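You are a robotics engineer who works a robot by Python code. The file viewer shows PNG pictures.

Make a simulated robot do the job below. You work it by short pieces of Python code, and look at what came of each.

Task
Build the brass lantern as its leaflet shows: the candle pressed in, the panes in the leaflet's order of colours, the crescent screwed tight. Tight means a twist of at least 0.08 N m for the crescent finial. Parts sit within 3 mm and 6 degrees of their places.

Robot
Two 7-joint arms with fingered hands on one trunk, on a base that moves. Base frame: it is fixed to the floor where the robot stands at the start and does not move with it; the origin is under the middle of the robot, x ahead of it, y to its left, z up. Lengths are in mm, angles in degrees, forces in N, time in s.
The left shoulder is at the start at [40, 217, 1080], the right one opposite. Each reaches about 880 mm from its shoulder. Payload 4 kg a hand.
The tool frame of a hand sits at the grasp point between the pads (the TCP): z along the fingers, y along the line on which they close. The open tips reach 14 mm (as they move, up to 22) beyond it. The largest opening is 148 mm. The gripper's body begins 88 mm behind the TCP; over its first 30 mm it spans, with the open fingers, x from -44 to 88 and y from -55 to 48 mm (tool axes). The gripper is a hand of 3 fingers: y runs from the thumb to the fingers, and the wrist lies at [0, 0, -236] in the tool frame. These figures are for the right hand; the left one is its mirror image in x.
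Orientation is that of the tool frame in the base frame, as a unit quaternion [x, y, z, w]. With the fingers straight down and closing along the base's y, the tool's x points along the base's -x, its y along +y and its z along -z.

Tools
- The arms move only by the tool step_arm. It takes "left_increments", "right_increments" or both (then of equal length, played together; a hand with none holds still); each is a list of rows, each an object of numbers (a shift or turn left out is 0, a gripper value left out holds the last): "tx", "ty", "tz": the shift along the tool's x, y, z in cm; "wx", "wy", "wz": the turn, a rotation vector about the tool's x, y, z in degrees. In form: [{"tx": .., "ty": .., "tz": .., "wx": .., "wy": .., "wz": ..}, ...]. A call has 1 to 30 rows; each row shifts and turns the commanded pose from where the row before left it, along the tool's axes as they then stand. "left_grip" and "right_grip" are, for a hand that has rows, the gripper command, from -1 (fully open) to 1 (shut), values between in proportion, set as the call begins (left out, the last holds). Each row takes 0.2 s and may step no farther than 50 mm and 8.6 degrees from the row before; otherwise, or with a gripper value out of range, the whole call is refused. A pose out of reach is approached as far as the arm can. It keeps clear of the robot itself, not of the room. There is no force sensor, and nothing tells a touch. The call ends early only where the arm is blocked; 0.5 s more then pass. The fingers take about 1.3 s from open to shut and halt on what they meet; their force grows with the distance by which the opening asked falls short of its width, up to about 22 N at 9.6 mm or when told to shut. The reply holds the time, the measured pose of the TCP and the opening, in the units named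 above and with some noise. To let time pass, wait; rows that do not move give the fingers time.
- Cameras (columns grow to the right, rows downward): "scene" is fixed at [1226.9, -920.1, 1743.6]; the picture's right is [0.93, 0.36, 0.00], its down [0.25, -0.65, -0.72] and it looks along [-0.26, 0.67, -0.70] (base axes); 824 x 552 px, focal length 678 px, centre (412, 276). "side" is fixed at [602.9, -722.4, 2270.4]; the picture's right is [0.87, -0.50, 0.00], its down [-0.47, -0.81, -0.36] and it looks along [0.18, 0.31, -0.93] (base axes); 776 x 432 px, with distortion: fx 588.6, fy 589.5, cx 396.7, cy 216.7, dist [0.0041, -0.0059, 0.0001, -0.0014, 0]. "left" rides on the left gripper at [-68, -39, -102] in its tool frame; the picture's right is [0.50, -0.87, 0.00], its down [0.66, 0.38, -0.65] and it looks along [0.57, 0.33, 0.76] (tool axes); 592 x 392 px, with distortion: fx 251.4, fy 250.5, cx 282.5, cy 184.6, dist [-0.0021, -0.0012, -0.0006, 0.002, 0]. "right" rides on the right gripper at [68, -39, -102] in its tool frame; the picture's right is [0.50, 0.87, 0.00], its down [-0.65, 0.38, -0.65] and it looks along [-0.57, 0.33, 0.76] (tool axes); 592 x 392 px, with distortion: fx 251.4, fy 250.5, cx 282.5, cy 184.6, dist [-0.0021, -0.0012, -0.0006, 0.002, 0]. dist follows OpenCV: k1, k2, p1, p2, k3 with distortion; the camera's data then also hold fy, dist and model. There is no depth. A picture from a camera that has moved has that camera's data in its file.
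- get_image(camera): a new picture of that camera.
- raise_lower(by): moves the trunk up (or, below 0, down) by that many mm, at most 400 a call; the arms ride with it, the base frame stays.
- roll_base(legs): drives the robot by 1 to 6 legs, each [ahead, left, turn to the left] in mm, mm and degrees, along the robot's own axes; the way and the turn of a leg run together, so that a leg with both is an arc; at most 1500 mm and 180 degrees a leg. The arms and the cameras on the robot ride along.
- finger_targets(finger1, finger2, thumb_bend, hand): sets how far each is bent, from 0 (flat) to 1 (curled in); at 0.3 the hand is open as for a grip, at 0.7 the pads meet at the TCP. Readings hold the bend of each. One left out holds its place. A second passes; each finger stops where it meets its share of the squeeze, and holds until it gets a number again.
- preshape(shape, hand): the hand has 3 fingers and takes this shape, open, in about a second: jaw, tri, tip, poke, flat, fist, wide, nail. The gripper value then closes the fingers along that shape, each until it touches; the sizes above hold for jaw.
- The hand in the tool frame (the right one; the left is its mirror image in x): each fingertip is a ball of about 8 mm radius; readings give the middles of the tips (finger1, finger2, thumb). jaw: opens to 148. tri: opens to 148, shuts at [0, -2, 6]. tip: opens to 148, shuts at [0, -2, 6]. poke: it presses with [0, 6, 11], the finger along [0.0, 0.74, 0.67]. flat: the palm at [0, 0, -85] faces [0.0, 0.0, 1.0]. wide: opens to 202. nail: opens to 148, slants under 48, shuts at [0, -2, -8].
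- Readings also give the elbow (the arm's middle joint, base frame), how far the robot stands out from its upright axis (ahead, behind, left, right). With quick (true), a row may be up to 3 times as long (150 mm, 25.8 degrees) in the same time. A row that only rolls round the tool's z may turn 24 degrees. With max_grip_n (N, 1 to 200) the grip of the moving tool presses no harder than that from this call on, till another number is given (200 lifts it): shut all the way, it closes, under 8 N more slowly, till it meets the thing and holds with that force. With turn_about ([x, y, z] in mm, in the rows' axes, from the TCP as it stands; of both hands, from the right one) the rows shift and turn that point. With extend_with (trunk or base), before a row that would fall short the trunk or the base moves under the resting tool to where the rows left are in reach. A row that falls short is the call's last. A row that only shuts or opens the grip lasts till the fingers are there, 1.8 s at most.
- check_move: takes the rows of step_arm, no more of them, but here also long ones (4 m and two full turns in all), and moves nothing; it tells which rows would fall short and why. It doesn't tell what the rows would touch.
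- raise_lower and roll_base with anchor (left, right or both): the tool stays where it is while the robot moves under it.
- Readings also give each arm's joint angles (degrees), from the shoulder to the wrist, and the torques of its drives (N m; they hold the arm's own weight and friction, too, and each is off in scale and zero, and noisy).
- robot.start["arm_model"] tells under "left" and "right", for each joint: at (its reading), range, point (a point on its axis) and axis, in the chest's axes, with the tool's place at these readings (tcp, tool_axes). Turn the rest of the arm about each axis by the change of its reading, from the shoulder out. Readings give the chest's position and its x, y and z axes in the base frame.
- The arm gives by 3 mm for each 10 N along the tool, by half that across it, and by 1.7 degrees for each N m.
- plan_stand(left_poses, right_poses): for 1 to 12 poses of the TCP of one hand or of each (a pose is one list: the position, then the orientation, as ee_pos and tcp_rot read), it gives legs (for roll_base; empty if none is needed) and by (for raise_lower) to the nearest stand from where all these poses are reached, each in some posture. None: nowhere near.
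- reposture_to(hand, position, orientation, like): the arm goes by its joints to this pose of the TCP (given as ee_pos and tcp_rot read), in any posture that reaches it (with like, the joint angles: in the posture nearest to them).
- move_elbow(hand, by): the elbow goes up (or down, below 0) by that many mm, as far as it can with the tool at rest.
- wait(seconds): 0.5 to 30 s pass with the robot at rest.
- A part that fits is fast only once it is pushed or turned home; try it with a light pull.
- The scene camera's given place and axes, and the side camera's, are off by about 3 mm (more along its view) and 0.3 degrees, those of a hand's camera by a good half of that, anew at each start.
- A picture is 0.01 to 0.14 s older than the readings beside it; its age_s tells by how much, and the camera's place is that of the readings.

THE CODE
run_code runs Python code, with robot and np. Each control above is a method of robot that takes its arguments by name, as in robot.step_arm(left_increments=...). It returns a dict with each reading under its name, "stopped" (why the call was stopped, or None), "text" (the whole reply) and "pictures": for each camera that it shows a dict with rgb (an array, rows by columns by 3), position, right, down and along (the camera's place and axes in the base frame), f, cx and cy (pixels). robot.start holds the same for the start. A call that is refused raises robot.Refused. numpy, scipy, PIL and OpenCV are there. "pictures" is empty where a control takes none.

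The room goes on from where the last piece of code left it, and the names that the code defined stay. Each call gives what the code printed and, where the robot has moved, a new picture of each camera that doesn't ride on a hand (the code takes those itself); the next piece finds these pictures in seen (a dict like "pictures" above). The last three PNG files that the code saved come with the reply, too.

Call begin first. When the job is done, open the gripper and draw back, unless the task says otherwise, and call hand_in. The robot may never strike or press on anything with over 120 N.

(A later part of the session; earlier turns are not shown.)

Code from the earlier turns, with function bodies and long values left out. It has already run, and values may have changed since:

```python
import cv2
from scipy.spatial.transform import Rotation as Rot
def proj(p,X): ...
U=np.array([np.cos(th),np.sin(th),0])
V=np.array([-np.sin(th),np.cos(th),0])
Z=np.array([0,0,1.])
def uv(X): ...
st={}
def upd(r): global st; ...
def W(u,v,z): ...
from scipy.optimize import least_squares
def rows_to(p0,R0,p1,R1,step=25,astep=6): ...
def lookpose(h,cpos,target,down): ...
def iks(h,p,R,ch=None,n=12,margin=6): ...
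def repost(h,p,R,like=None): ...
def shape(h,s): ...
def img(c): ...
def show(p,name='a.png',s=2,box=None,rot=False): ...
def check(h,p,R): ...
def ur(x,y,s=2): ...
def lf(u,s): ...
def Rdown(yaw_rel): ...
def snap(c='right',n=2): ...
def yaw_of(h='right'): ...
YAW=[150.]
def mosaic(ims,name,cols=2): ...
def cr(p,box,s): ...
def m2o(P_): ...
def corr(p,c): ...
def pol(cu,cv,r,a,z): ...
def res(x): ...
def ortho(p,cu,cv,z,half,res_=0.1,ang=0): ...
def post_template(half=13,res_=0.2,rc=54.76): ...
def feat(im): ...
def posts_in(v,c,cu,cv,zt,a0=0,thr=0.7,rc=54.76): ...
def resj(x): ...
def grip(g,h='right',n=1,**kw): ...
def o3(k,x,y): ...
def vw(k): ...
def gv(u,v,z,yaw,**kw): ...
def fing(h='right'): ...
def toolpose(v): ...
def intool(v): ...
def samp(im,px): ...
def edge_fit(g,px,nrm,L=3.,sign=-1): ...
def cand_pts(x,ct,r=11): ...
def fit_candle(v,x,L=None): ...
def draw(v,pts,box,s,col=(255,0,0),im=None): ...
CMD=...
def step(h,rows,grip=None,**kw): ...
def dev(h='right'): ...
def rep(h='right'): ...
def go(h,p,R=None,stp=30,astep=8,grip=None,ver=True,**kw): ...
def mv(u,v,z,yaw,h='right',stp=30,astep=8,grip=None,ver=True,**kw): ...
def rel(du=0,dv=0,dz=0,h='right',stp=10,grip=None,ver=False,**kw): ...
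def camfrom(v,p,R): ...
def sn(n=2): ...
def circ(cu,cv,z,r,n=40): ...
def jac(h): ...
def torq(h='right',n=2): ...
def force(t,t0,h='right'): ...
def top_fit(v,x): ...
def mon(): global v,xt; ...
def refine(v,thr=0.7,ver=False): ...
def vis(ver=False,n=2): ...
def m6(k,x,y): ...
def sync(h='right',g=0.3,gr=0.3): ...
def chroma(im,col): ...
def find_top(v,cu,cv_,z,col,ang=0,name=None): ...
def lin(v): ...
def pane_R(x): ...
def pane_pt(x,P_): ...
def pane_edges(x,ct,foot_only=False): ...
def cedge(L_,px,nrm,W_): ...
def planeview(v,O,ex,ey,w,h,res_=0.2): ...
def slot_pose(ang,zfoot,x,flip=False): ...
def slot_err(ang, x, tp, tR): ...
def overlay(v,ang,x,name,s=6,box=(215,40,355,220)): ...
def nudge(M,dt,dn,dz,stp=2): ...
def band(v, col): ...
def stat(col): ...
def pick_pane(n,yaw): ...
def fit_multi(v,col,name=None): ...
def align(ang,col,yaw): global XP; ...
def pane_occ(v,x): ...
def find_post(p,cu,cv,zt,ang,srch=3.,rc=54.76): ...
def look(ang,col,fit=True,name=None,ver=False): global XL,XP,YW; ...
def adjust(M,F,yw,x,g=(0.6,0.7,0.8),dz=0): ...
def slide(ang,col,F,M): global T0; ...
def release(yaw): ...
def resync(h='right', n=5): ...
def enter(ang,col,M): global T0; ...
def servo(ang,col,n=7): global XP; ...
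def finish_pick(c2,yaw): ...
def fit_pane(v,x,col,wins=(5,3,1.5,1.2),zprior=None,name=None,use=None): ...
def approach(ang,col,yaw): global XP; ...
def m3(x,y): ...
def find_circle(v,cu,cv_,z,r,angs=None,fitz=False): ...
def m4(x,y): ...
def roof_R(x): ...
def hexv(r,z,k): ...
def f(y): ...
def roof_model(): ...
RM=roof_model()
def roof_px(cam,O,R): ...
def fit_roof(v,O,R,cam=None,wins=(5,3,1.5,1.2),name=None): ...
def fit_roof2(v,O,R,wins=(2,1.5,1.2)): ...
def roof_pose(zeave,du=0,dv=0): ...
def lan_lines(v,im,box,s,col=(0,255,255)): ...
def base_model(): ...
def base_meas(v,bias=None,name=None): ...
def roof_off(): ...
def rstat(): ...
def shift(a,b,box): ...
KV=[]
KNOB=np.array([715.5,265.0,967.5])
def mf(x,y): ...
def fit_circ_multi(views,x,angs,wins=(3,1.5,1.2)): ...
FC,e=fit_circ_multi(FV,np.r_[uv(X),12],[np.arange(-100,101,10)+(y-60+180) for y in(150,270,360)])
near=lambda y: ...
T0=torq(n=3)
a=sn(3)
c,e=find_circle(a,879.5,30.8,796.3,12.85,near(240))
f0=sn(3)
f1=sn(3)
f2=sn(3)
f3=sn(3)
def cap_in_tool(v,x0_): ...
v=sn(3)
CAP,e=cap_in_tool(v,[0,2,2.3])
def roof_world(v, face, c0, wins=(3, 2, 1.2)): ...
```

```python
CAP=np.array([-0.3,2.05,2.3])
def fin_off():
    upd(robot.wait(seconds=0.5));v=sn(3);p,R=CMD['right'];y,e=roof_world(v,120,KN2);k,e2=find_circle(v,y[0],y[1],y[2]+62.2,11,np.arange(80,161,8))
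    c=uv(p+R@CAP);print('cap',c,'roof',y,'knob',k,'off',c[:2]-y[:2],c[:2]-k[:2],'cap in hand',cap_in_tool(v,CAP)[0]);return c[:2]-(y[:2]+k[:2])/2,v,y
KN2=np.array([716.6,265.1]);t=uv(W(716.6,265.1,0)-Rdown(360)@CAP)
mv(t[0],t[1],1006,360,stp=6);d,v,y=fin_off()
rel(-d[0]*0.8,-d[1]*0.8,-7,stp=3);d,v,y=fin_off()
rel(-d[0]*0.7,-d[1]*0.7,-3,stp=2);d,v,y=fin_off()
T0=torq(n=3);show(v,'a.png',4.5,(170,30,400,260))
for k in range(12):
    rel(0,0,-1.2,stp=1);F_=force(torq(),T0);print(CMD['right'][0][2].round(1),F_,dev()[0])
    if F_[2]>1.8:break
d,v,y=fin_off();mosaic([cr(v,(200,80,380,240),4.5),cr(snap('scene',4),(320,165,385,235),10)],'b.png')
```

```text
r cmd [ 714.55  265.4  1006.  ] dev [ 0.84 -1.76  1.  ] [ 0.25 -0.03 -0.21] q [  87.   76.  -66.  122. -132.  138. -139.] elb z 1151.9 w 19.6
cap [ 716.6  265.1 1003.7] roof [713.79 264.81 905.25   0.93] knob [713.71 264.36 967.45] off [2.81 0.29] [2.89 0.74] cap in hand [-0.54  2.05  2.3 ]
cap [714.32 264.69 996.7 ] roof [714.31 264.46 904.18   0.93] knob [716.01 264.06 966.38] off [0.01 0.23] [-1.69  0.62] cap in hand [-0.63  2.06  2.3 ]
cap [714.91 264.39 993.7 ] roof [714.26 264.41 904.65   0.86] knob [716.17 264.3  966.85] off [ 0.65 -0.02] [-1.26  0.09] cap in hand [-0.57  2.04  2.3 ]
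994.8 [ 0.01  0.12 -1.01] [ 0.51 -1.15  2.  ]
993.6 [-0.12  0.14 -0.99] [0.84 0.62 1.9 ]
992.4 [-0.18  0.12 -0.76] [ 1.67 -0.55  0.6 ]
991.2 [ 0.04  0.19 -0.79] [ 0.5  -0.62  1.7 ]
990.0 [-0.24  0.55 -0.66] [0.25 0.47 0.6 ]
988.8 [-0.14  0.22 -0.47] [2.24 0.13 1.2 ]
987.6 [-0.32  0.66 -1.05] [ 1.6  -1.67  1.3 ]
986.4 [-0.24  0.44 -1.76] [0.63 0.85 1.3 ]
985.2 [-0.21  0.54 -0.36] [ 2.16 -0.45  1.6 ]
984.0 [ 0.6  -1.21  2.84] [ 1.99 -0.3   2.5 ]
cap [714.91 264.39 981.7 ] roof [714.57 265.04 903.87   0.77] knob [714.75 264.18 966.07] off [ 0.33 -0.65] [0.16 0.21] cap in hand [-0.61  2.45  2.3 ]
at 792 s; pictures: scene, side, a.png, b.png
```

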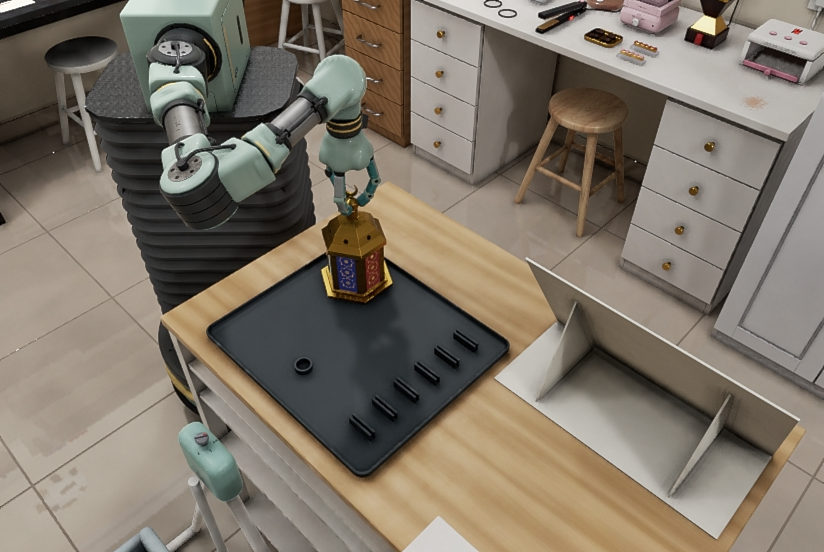

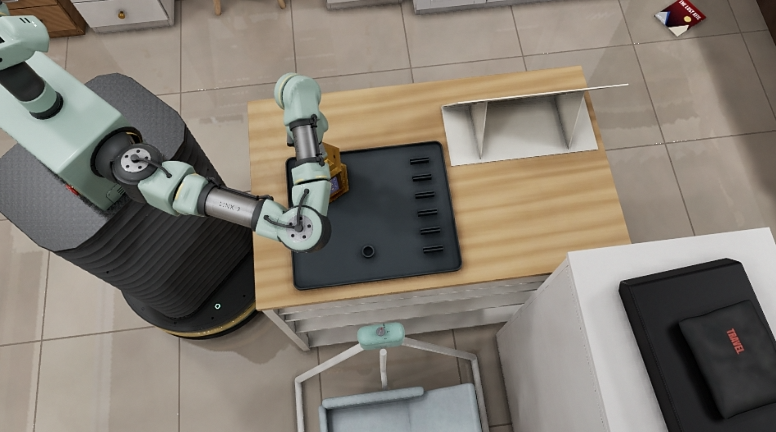

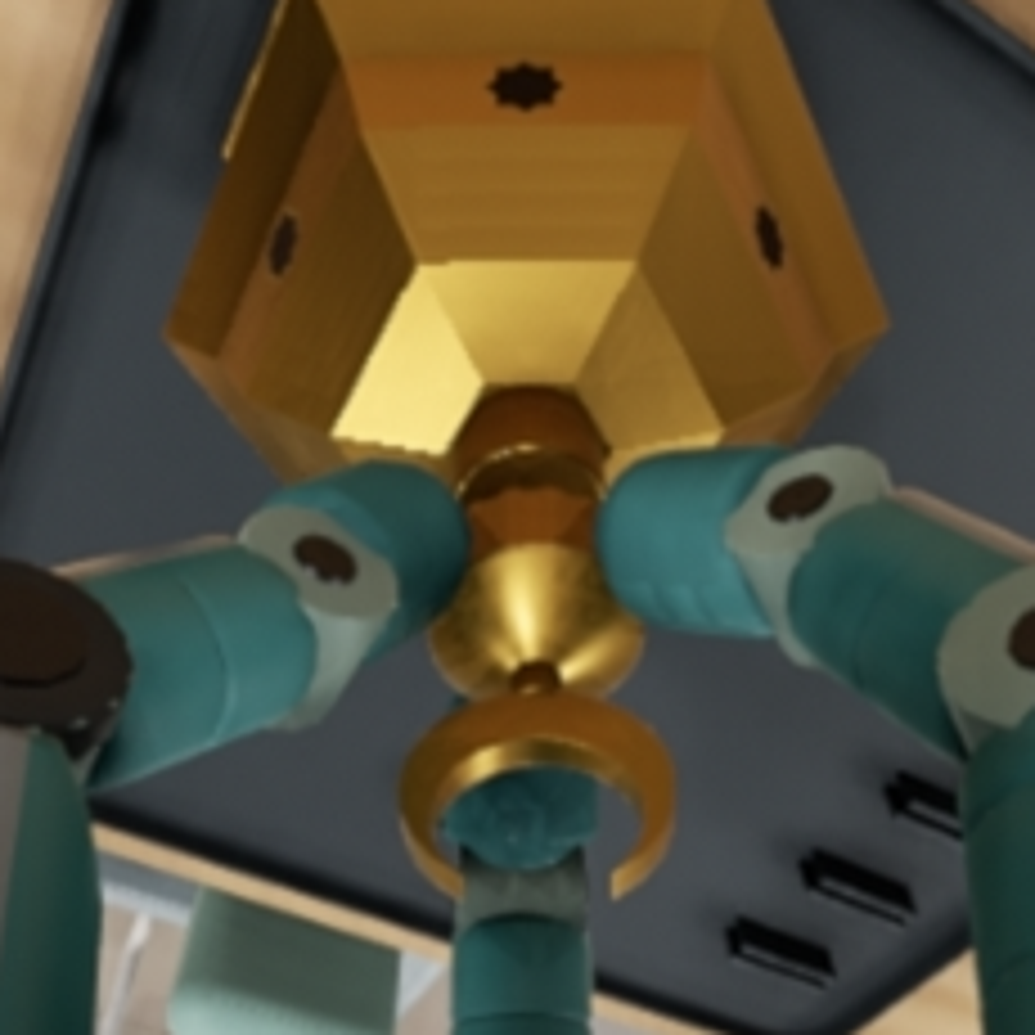

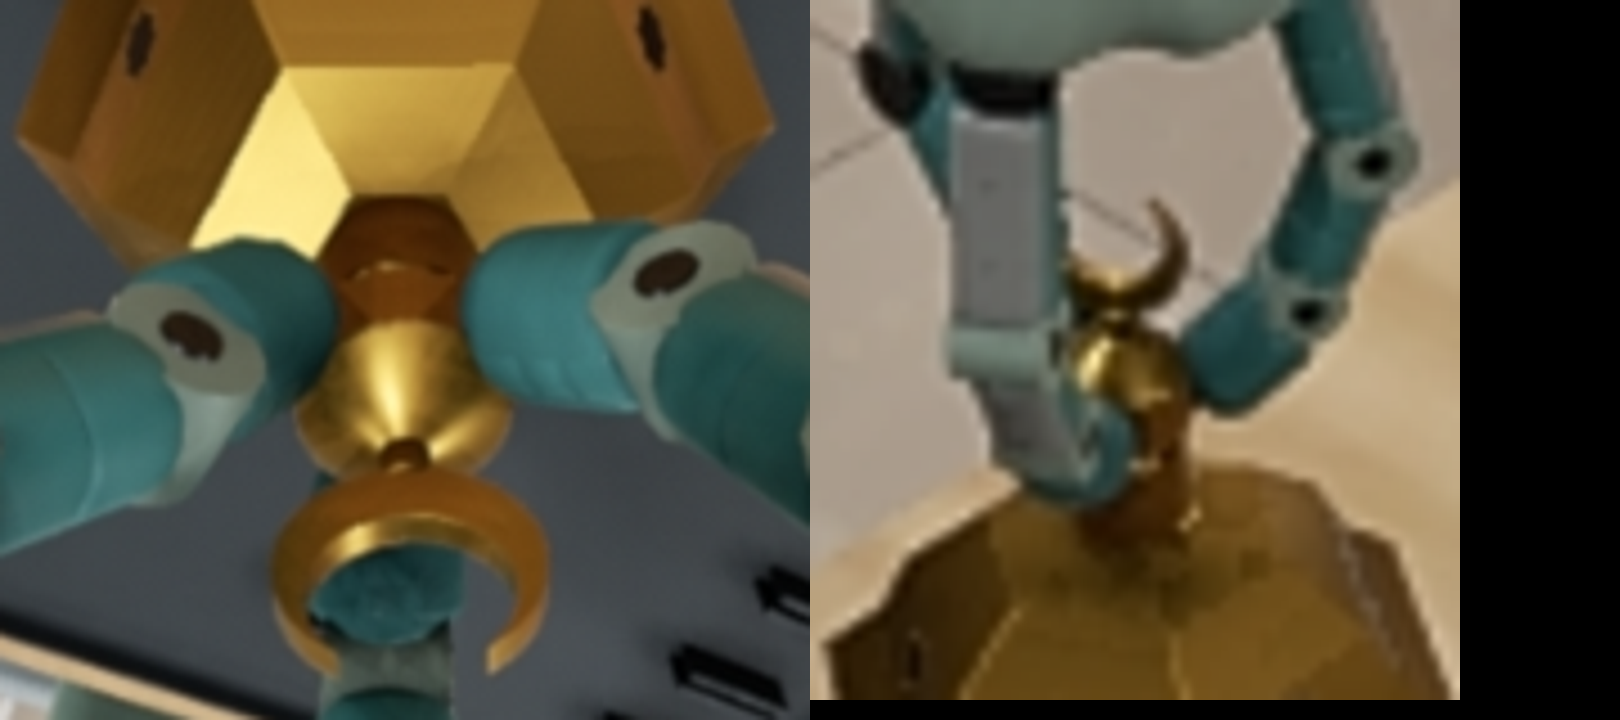

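```python
AX=CMD['right'][0]+CMD['right'][1]@CAP
S0=snap('scene',4)
def turn(dyaw,dz=0,astep=6):
    global AX
    k=int(max(1,np.ceil(abs(dyaw)/12)));rows=[];pa,Ra=CMD['right']
    for i in range(1,k+1):
        Rb=Rot.from_rotvec(np.radians(dyaw*i/k)*Z).as_matrix()@CMD['right'][1];pb=AX+Z*dz*i/k-Rb@CAP;rows+=rows_to(pa,Ra,pb,Rb,3,astep);pa,Ra=pb,Rb
    AX=AX+Z*dz;YAW[0]+=dyaw;return step('right',rows)
def body_turn(s_):
    A=cv2.cvtColor(S0['rgb'],cv2.COLOR_RGB2GRAY).astype(np.float32);B=cv2.cvtColor(s_['rgb'],cv2.COLOR_RGB2GRAY).astype(np.float32)
    return shift(S0,s_,(338,256,385,285)),shift(S0,s_,(335,232,380,250))
def sstat(n=3):
    t=torq(n=n);F_=force(t,T0);v=sn(2);face=(YAW[0]+120)
    out=''
    if abs((face+30)%60-30)<1:
        y,e=roof_world(v,face,uv(AX)[:2],wins=(4,2,1.2));out='roof %s (%.2f)'%(y,e)
    print('yaw',round(YAW[0]),'z',CMD['right'][0][2].round(1),'F',F_,'t7',round(t[6],3),'q7',st['right_joint angles'][6],'dev',*dev(),out,'scene',*body_turn(snap('scene',2)));return F_,v
ims=[]
F_,v=sstat();ims.append(cr(v,(210,90,370,240),3.3))
for k in range(4):
    turn(-60,-0.3 if F_[2]<3.5 else 0);F_,v=sstat();ims.append(cr(v,(210,90,370,240),3.3))
    if F_[2]<1: AX=AX-Z*0.7;rel(0,0,-0.7)
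mosaic(ims,'a.png',3)
```

```text
yaw 360 z 984.0 F [ 0.51 -1.27  2.81] t7 -0.16 q7 -135.3 dev [ 1.95 -0.21  2.5 ] [ 0.25 -0.03 -0.31] roof [714.45 265.3  903.98   0.92] (0.25) scene [ 0.03 -0.01] [ 0.08 -0.09]
yaw 300 z 983.7 F [-1.38  3.32 -1.16] t7 -0.167 q7 -78.4 dev [ 1.44 -0.85  2.8 ] [0.26 0.26 0.08] roof [715.4  266.22 904.62  -0.51] (0.33) scene [-0.03  0.  ] [-0.4   0.29]
yaw 240 z 982.7 F [-1.93  4.85 -0.78] t7 -0.22 q7 -22.5 dev [ 1.08 -0.16  2.6 ] [0.12 0.11 0.12] roof [716.15 264.25 902.31  -0.46] (0.23) scene [-0.02  0.05] [-0.48  0.32]
yaw 180 z 981.7 F [-0.43  6.02  2.01] t7 -0.163 q7 37.6 dev [-0.54  0.21  2.7 ] [ 0.22 -0.28  0.04] roof [715.26 263.03 902.74  -0.5 ] (0.19) scene [-0.05  0.07] [-0.73  0.25]
yaw 120 z 981.4 F [0.9  5.74 2.42] t7 -0.19 q7 98.8 dev [ 1.27 -0.66  2.2 ] [-0.05 -0.41 -0.26] roof [713.83 263.87 903.26   0.31] (0.22) scene [-0.1   0.07] [-0.84  0.26]
at 811 s; pictures: scene, side, a.png
```

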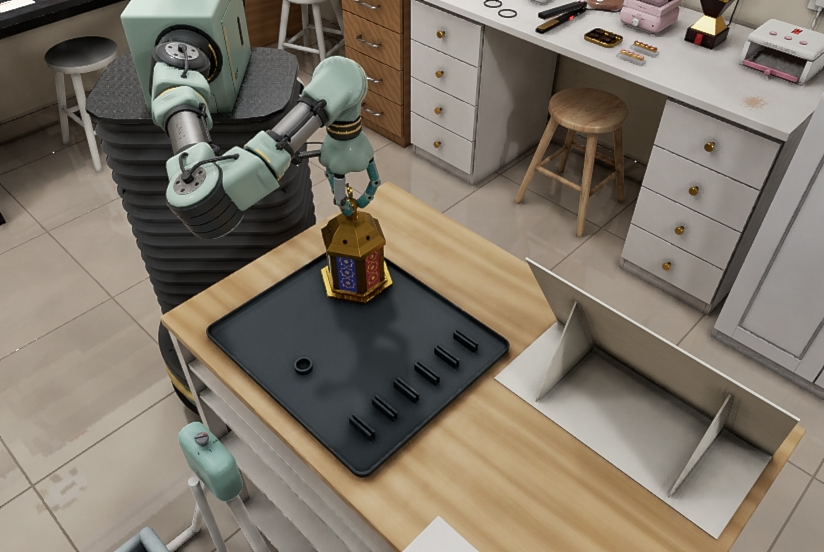

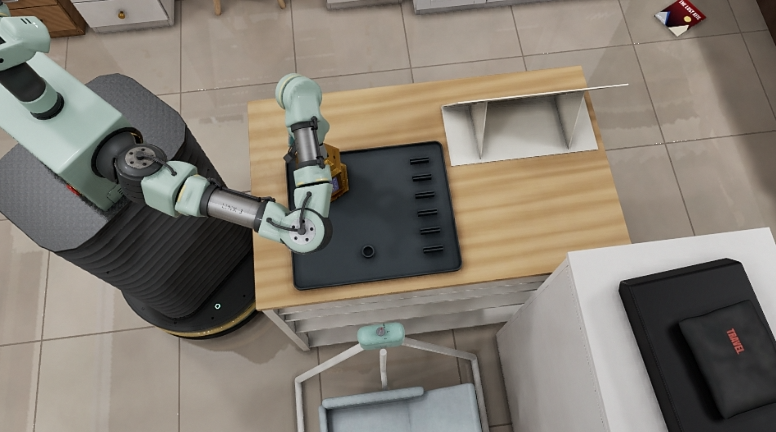

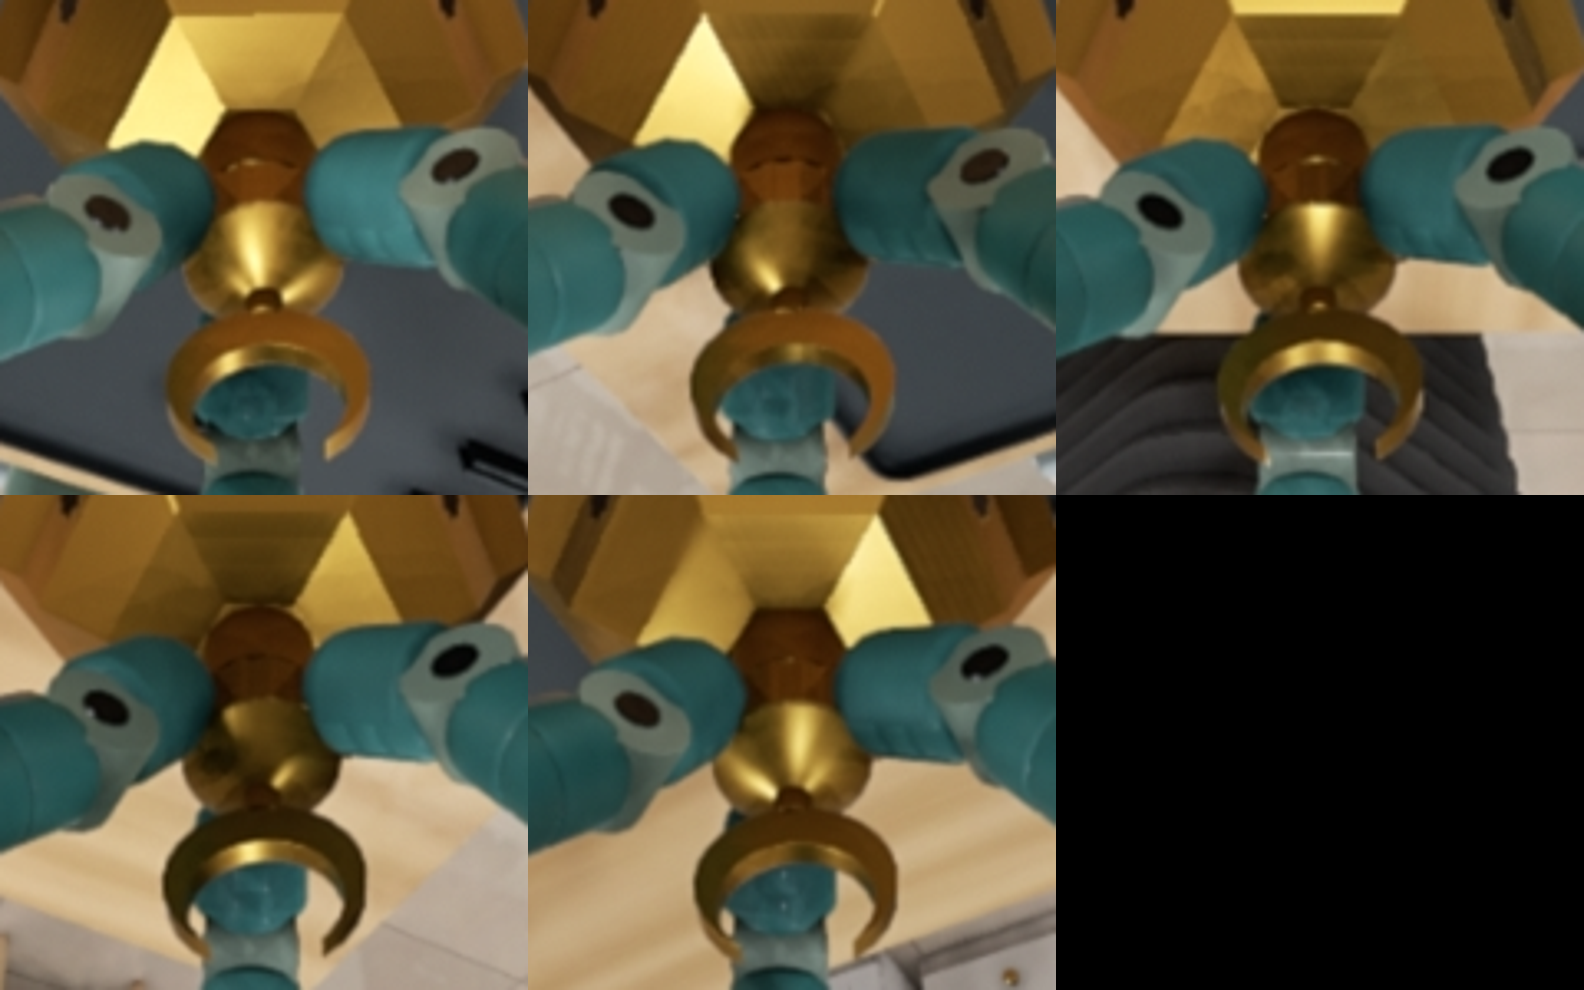

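```python
turn(-40,-0.2);F_,v=sstat();rep()
TOT=280
def cap_height(v,face):
    y,e=roof_world(v,face,uv(AX)[:2],wins=(4,2,1.2));A=np.arange(-95,96,10)+face;L_=lin(v)
    # cap's top rim, held on the roof's axis radially; free in height and sideways
    side=pol(0,0,1,face+90,0);P3=lambda q,dr=0:np.array([pol(y[0],y[1],12.85+dr,a_,q[0])+side*q[1] for a_ in A]);q=np.array([y[2]+62.5+14,0.])
    for W_ in(5,2,1.2):
        o=proj(v,P3(q));n=proj(v,P3(q,0.5))-o;n/=np.linalg.norm(n,axis=1)[:,None];e_,w=cedge(L_,o,n,W_)
        q=least_squares(lambda q:((proj(v,P3(q))-e_)*n).sum(1),q,loss='soft_l1',f_scale=0.25).x
    return y,q,q[0]-y[2]-62.5
def letgo():
    grip(1,max_grip_n=5);rel(0,0,0.8);grip(0.35);upd(robot.wait(seconds=0.5))
letgo();AX=AX+Z*0.8;fing()
upd(robot.move_elbow(hand='right',by=60));rep()
ims=[]
for dy in(40,120,120):
    turn(dy,0,astep=12);upd(robot.wait(seconds=0.5));v=sn(3);y,q,hh=cap_height(v,YAW[0]+120);print(YAW[0],y,q,'cap top above knob',round(hh,1),dev()[0]);ims.append(cr(v,(225,100,345,240),4.5))
mosaic(ims,'a.png',3);rep()
```

```text
yaw 80 z 981.2 F [ 0.97  5.06 -0.11] t7 -0.203 q7 138.4 dev [ 1.24 -0.04  4.  ] [-0.  -0.   0.1]  scene [-0.16  0.02] [-0.86 -0.01]
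r cmd [714.26 262.42 981.2 ] dev [ 1.24 -0.04  4.  ] [-0.  -0.   0.1] q [  67.   75.  -48.  124. -139.  141.  138.] elb z 1127.5 w 20.0
w 47.6 [[26.4, 15.7, 5.9], [-26.5, 15.8, 5.2], [0.6, -32.3, 6.5]] [0.57, 0.57, 0.57] at [714.37 260.7  984.3 ]
r cmd [714.26 262.42 982.  ] dev [ 0.39 -1.61  2.4 ] [-0.  -0.   0.1] q [ 103.   78.  -92.  124. -123.  121.  150.] elb z 1181.6 w 47.5
120 [714.8  264.18 903.36  -0.54] [982.46  -0.13] cap top above knob 16.6 [ 0.18 -0.15  3.5 ]
240 [714.61 264.65 902.13  -0.41] [981.69   0.3 ] cap top above knob 17.1 [-0.55 -0.42  1.4 ]
360 [713.72 265.92 903.81  -0.14] [982.52   0.03] cap top above knob 16.2 [ 0.58 -1.56  2.7 ]
r cmd [712.86 264.69 982.  ] dev [ 0.58 -1.56  2.7 ] [-0.1   0.06 -0.21] q [ 121.   77. -113.  124. -118.  113. -126.] elb z 1205.6 w 47.5
at 828 s; pictures: scene, side, a.png
```

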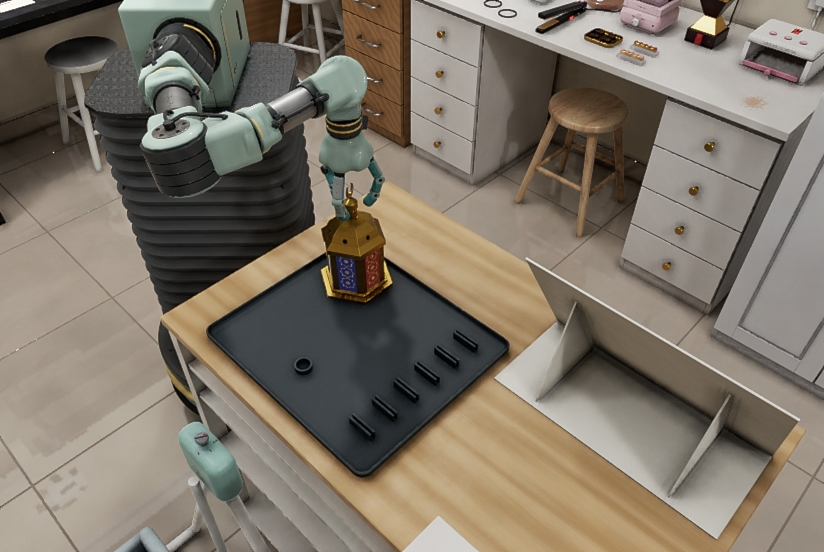

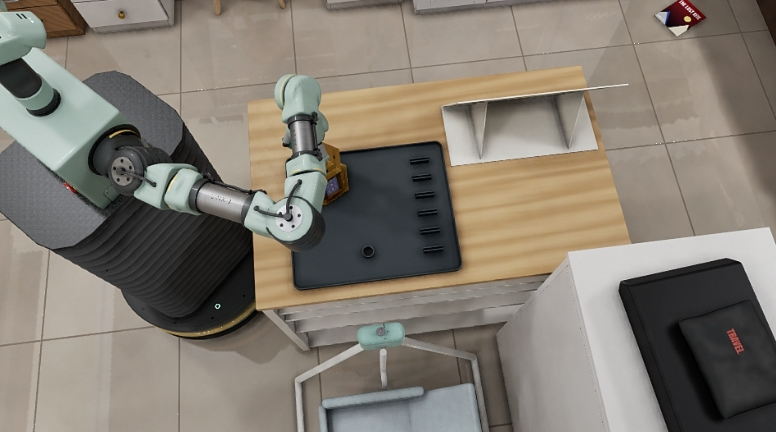

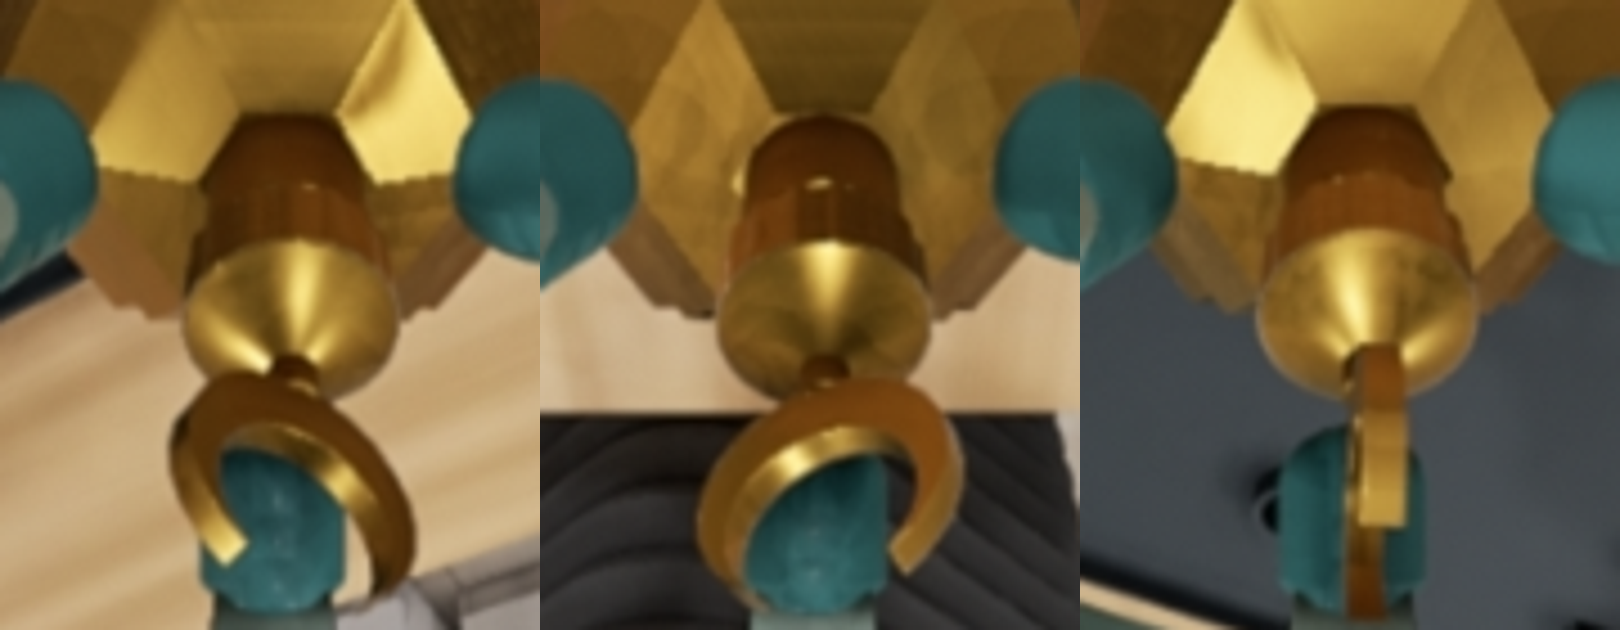

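```python
off=W(0,-0.5,2.3);CMD['right'][0]=CMD['right'][0]+off
AX=W(714.4,264.4,0)+Z*(AX[2]+2.3);CAP=np.array([-0.4,1.2,2.3])
def bodyshift(ref,s_):
    try:return shift(ref,s_,(338,258,384,284))
    except Exception as ex:return np.array([9,9.])
def stroke(yaw_end=80,dzturn=-1.5,stepdeg=15,force_n=14):
    global T0
    grip(1,max_grip_n=5);upd(robot.wait(seconds=0.5));grip(1,max_grip_n=force_n);upd(robot.wait(seconds=0.5));fing()
    ref=snap('scene',3);y0=YAW[0];log=[];hit=False
    while YAW[0]-stepdeg>=yaw_end-0.1:
        turn(-stepdeg,dzturn*stepdeg/360,astep=5);b=bodyshift(ref,snap('scene',1));log.append((round(YAW[0]),round(float(b[0]),2),st['right_joint torques'][6],round(float(dev()[0][2]),1)))
        if abs(b[0])>1.0 or st['right_joint angles'][6]>163:hit=abs(b[0])>1.0;break
    print(log);global TOT;TOT+=y0-YAW[0];print('total turned',TOT,'lantern follows' if hit else '');return hit
def back(measure=True):
    global AX
    letgo();AX=AX+Z*0.8;hs=[];ims=[]
    if st['right_elbow'][2]<1160:upd(robot.move_elbow(hand='right',by=1180-st['right_elbow'][2]))
    for yy in(120,240,360):
        if yy<YAW[0]-1:continue
        turn(yy-YAW[0],0,astep=12);upd(robot.wait(seconds=0.5));v=sn(3);y,q,hh=cap_height(v,YAW[0]+120);hs.append(np.r_[y,q,hh]);ims.append(cr(v,(225,100,345,240),4.5))
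    hs=np.array(hs);m=hs.mean(0);print('roof',m[:4],'cap top z',round(m[4],1),'above knob',hs[:,-1],round(m[-1],2),'cmd z',CMD['right'][0][2].round(1));mosaic(ims,'a.png',3);return m
turn(15,0)
hit=stroke();rep()
if not hit:m=back()
```

```text
w 20.2 [[16.3, 8.9, 5.2], [-16.1, 9.0, 4.5], [0.5, -16.9, 5.9]] [0.65, 0.65, 0.65] at [714.98 263.58 983.2 ]
[(360, 0.0, -0.21, -0.8), (345, 0.0, -0.13, -0.1), (330, -0.01, -0.11, -0.3), (315, -0.01, -0.13, -0.8), (300, -0.0, -0.1, -0.1), (285, -0.0, -0.14, -0.6), (270, -0.0, -0.12, -0.1), (255, -0.01, -0.12, 0.3), (240, -0.0, -0.07, 0.1), (225, 0.01, -0.12, 0.3), (210, 0.02, -0.15, 0.7), (195, 0.0, -0.09, 0.4), (180, 0.0, -0.13, 1.4), (165, 0.0, -0.11, 0.6), (150, 0.02, -0.14, 1.8), (135, 0.02, -0.11, 2.0), (120, 0.03, -0.16, 2.1), (105, 0.02, -0.08, 0.6), (90, 0.03, -0.11, 0.6)]
total turned 565 
r cmd [714.   263.2  983.11] dev [1.15 0.23 0.59] [0.07 0.25 0.24] q [ 100.   78.  -90.  124. -123.  120.  140.] elb z 1184.5 w 19.8
roof [714.19 264.79 903.44  -1.01] cap top z 981.9 above knob [15.99 16.61 15.26] 15.95 cmd z 983.9
at 873 s; pictures: scene, side, a.png
```

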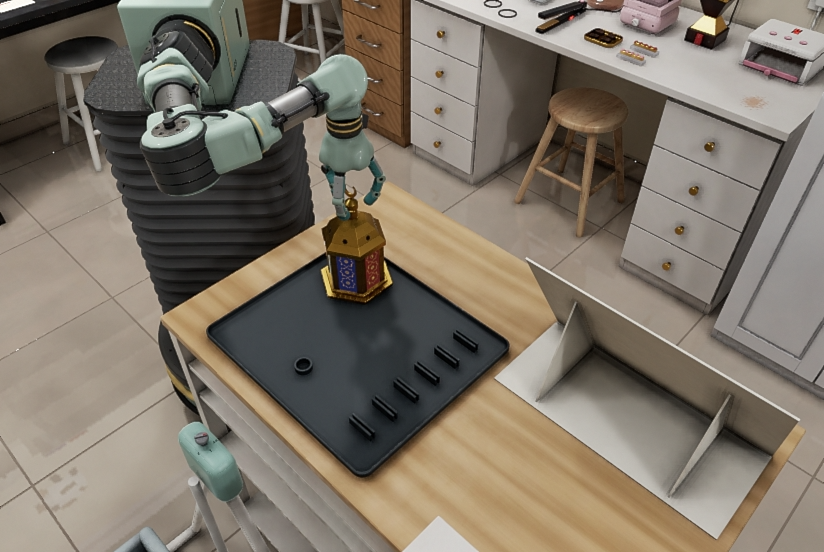

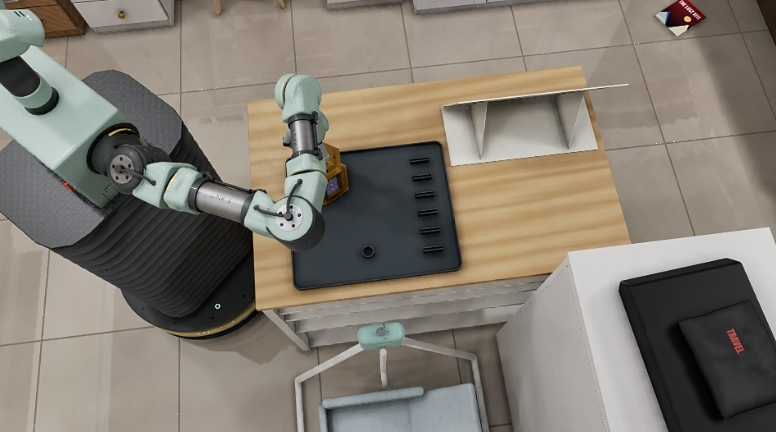

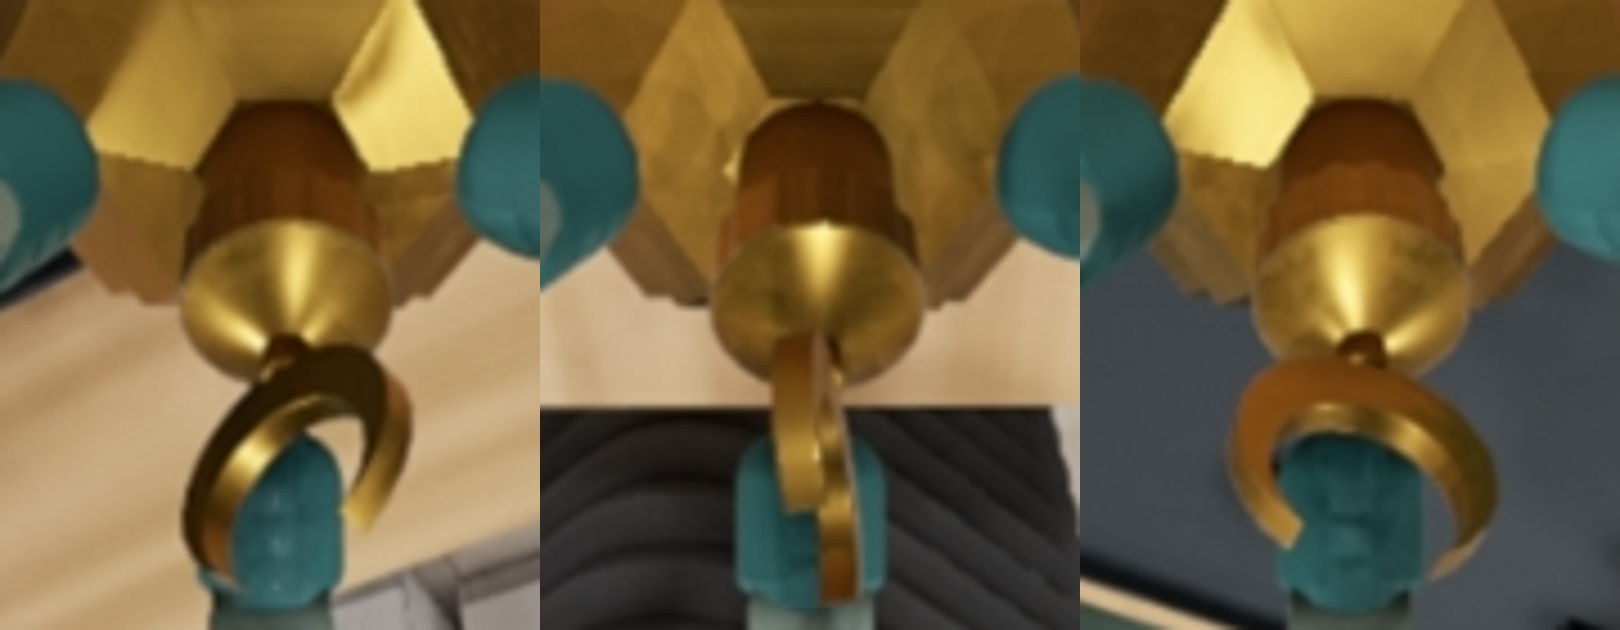

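```python
print(YAW, TOT, AX, CAP)
rep()
```

```text
[360] 565 [760.79 -38.41 981.61] [-0.4  1.2  2.3]
r cmd [713.2  264.8  983.91] dev [ 1.88 -0.42  2.89] [0.06 0.1  0.1 ] q [ 119.   77. -111.  124. -118.  113. -126.] elb z 1205.2 w 47.3
at 873 s; pictures: none, as the robot has not moved
```

```python
turn(15,0); hit=stroke()
if not hit: m=back()
rep()
```

```text
w 20.4 [[16.6, 10.2, 4.8], [-13.9, 7.9, 5.7], [0.0, -16.8, 5.3]] [0.64, 0.66, 0.65] at [714.62 261.9  985.4 ]
[(360, 0.01, -0.09, 1.7), (345, 0.0, -0.09, 2.3), (330, 0.01, -0.1, 2.3), (315, 0.01, -0.12, 3.1), (300, 0.03, -0.14, 2.3), (285, 0.01, -0.14, 2.1), (270, -0.0, -0.18, 2.5), (255, 0.01, -0.11, 1.8), (240, 0.01, -0.15, 2.1), (225, 0.03, -0.12, 3.4), (210, 0.02, -0.09, 3.4), (195, 0.02, -0.15, 3.1), (180, 0.01, -0.13, 3.2), (165, -0.01, -0.09, 2.3), (150, 0.01, -0.14, 2.3), (135, -0.0, -0.16, 3.4), (120, -0.0, -0.11, 3.4), (105, -0.03, -0.11, 2.3), (90, -0.02, -0.15, 2.1)]
total turned 850 
roof [712.41 265.27 902.75   0.24] cap top z 980.0 above knob [15.23 15.16 14.01] 14.8 cmd z 983.5
r cmd [713.2  264.8  983.52] dev [ 2.74 -1.68  3.68] [ 0.   -0.   -0.06] q [ 122.   77. -113.  124. -117.  114. -126.] elb z 1207.0 w 46.9
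at 918 s; pictures: scene, side, a.png
```

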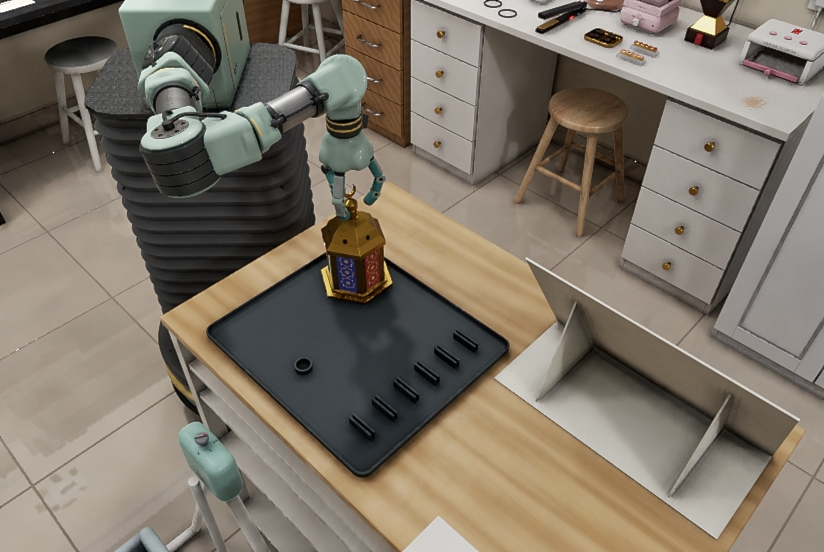

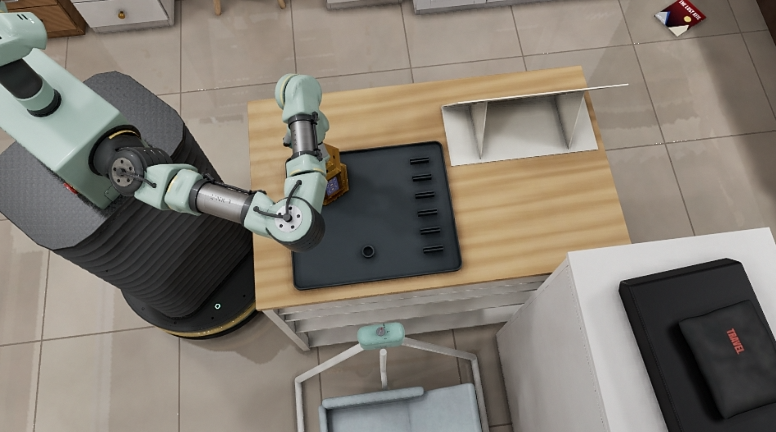

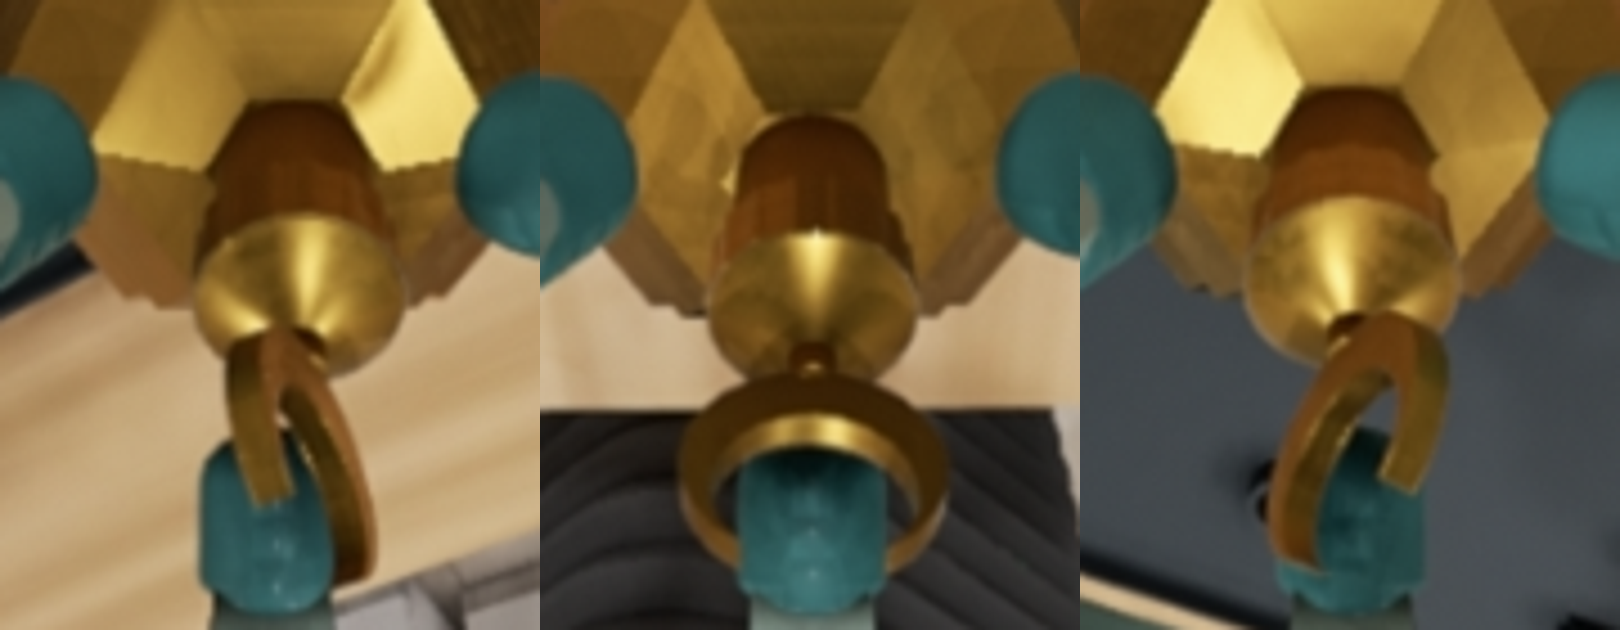

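```python
rel(-0.5,0.3,-1.0); AX=AX+U*(-0.5)+V*0.3+Z*(-1.0)
turn(15,0); hit=stroke()
if not hit: m=back()
rep()
```

```text
w 19.0 [[17.9, 10.1, 4.8], [-14.5, 7.4, 5.2], [-0.1, -14.7, 5.4]] [0.64, 0.66, 0.66] at [714.2  262.37 984.6 ]
[(360, 0.0, -0.13, 2.2), (345, -0.01, -0.12, 2.6), (330, -0.01, -0.21, 3.5), (315, 0.02, -0.13, 3.2), (300, 0.01, -0.09, 2.7), (285, -0.01, -0.13, 2.8), (270, 0.02, -0.12, 3.2), (255, 0.02, -0.12, 3.1), (240, 0.01, -0.24, 2.5), (225, 0.02, -0.13, 2.8), (210, -0.01, -0.12, 3.5), (195, 0.0, -0.13, 3.3), (180, -0.01, -0.13, 4.1), (165, -0.01, -0.11, 3.8), (150, -0.01, -0.15, 3.9), (135, -0.02, -0.1, 3.8), (120, -0.02, -0.09, 3.9), (105, -0.02, -0.06, 3.8), (90, -0.03, -0.12, 3.3)]
total turned 1135 
roof [712.2  266.57 902.19  -1.2 ] cap top z 977.4 above knob [14.31 14.37  9.44] 12.71 cmd z 982.1
r cmd [712.7  265.1  982.14] dev [ 3.81 -2.29  3.86] [ 0.1  -0.06 -0.06] q [ 117.   78. -109.  124. -119.  114. -126.] elb z 1206.0 w 47.6
at 965 s; pictures: scene, side, a.png
```

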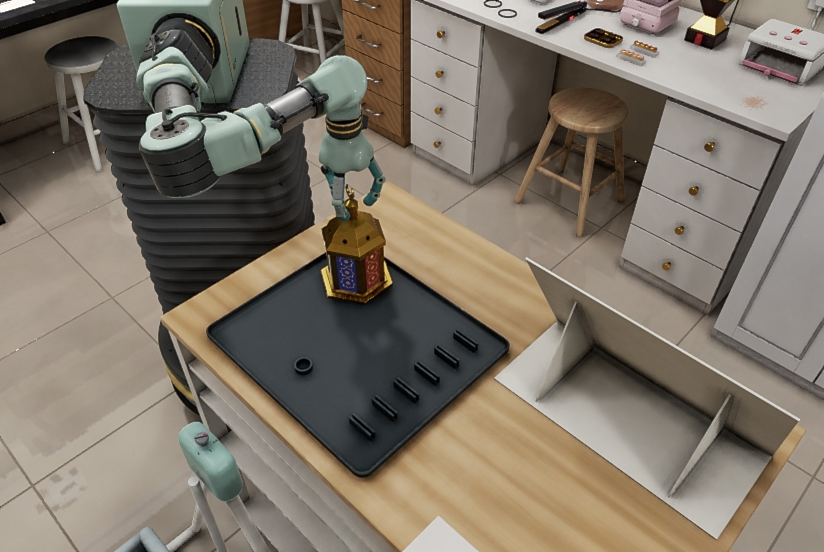

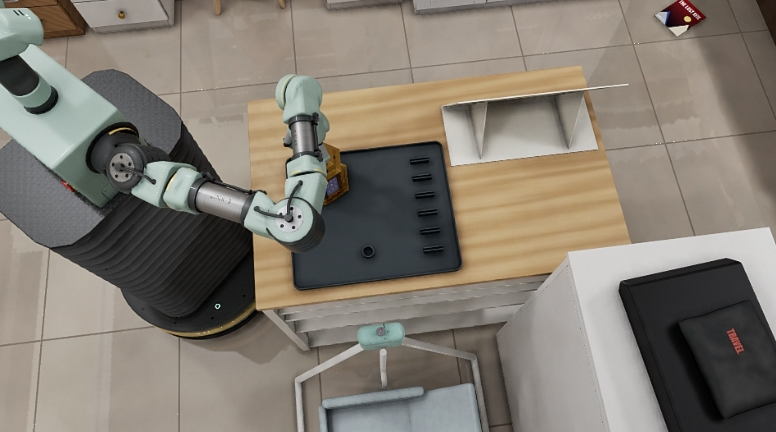

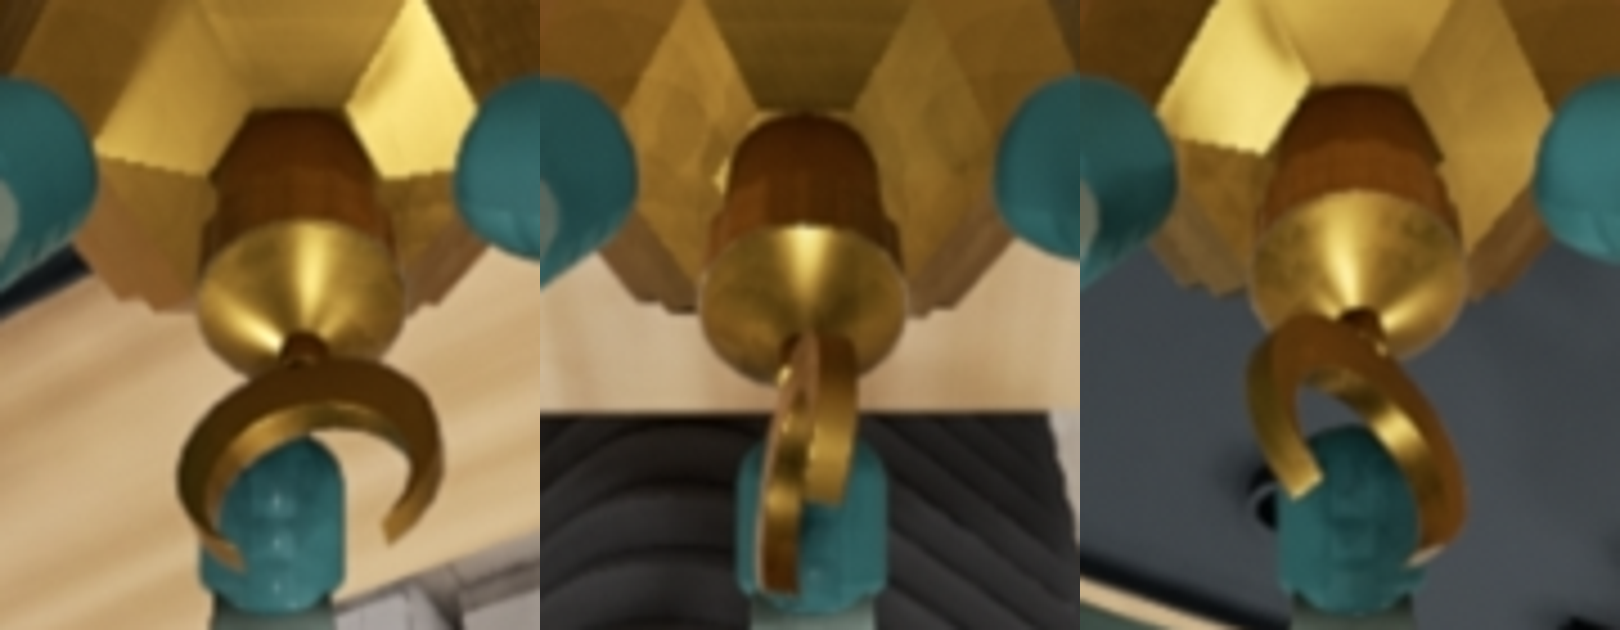

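```python
print(uv(AX))
v=sn(3)
for c0 in ([712,266.5],[711,267.5],[713,265]):
    print(roof_world(v,YAW[0]+120,np.array(c0),wins=(4,2,1.2)))
```

```text
[713.9  264.7  979.84]
(array([711.62, 267.35, 901.99,  -1.05]), np.float64(0.30847410674627673))
(array([711.62, 267.35, 901.99,  -1.06]), np.float64(0.3066952862419792))
(array([711.72, 267.2 , 901.97,  -1.11]), np.float64(0.22487962574188355))
at 965 s; pictures: none, as the robot has not moved
```

```python
def recentre(u,v,dz=0):
    global AX
    d=np.array([u,v])-uv(AX)[:2];rel(d[0],d[1],dz);AX=AX+U*d[0]+V*d[1]+Z*dz
recentre(712.1,266.7,-1.5)
turn(15,0); hit=stroke()
if not hit: m=back()
rep()
```

```text
w 20.2 [[17.6, 9.5, 5.5], [-15.8, 8.9, 4.3], [0.0, -16.1, 5.3]] [0.64, 0.64, 0.65] at [714.66 263.33 984.2 ]
[(360, -0.0, -0.12, 3.4), (345, -0.02, -0.06, 4.2), (330, -0.01, -0.13, 5.3), (315, -0.0, -0.11, 5.2), (300, -0.02, -0.15, 4.8), (285, -0.01, -0.07, 4.3), (270, -0.03, -0.14, 2.7), (255, -0.01, -0.12, 2.9), (240, -0.02, -0.16, 2.6), (225, -0.01, -0.15, 4.8), (210, -0.03, -0.13, 4.5), (195, -0.01, -0.11, 4.2), (180, -0.02, -0.09, 4.3), (165, -0.02, -0.14, 5.0), (150, -0.03, -0.1, 4.7), (135, -0.02, -0.15, 3.9), (120, -0.02, -0.09, 4.4), (105, -0.02, -0.17, 4.8), (90, -0.0, -0.09, 4.7)]
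total turned 1420 
roof [712.25 267.29 899.94  -0.91] cap top z 975.8 above knob [13.29 14.13 12.72] 13.38 cmd z 980.2
r cmd [710.9  267.1  980.25] dev [ 4.33 -3.85  5.25] [-0.13  0.22 -0.06] q [ 116.   78. -108.  124. -119.  114. -126.] elb z 1202.6 w 47.5
at 1011 s; pictures: scene, side, a.png
```

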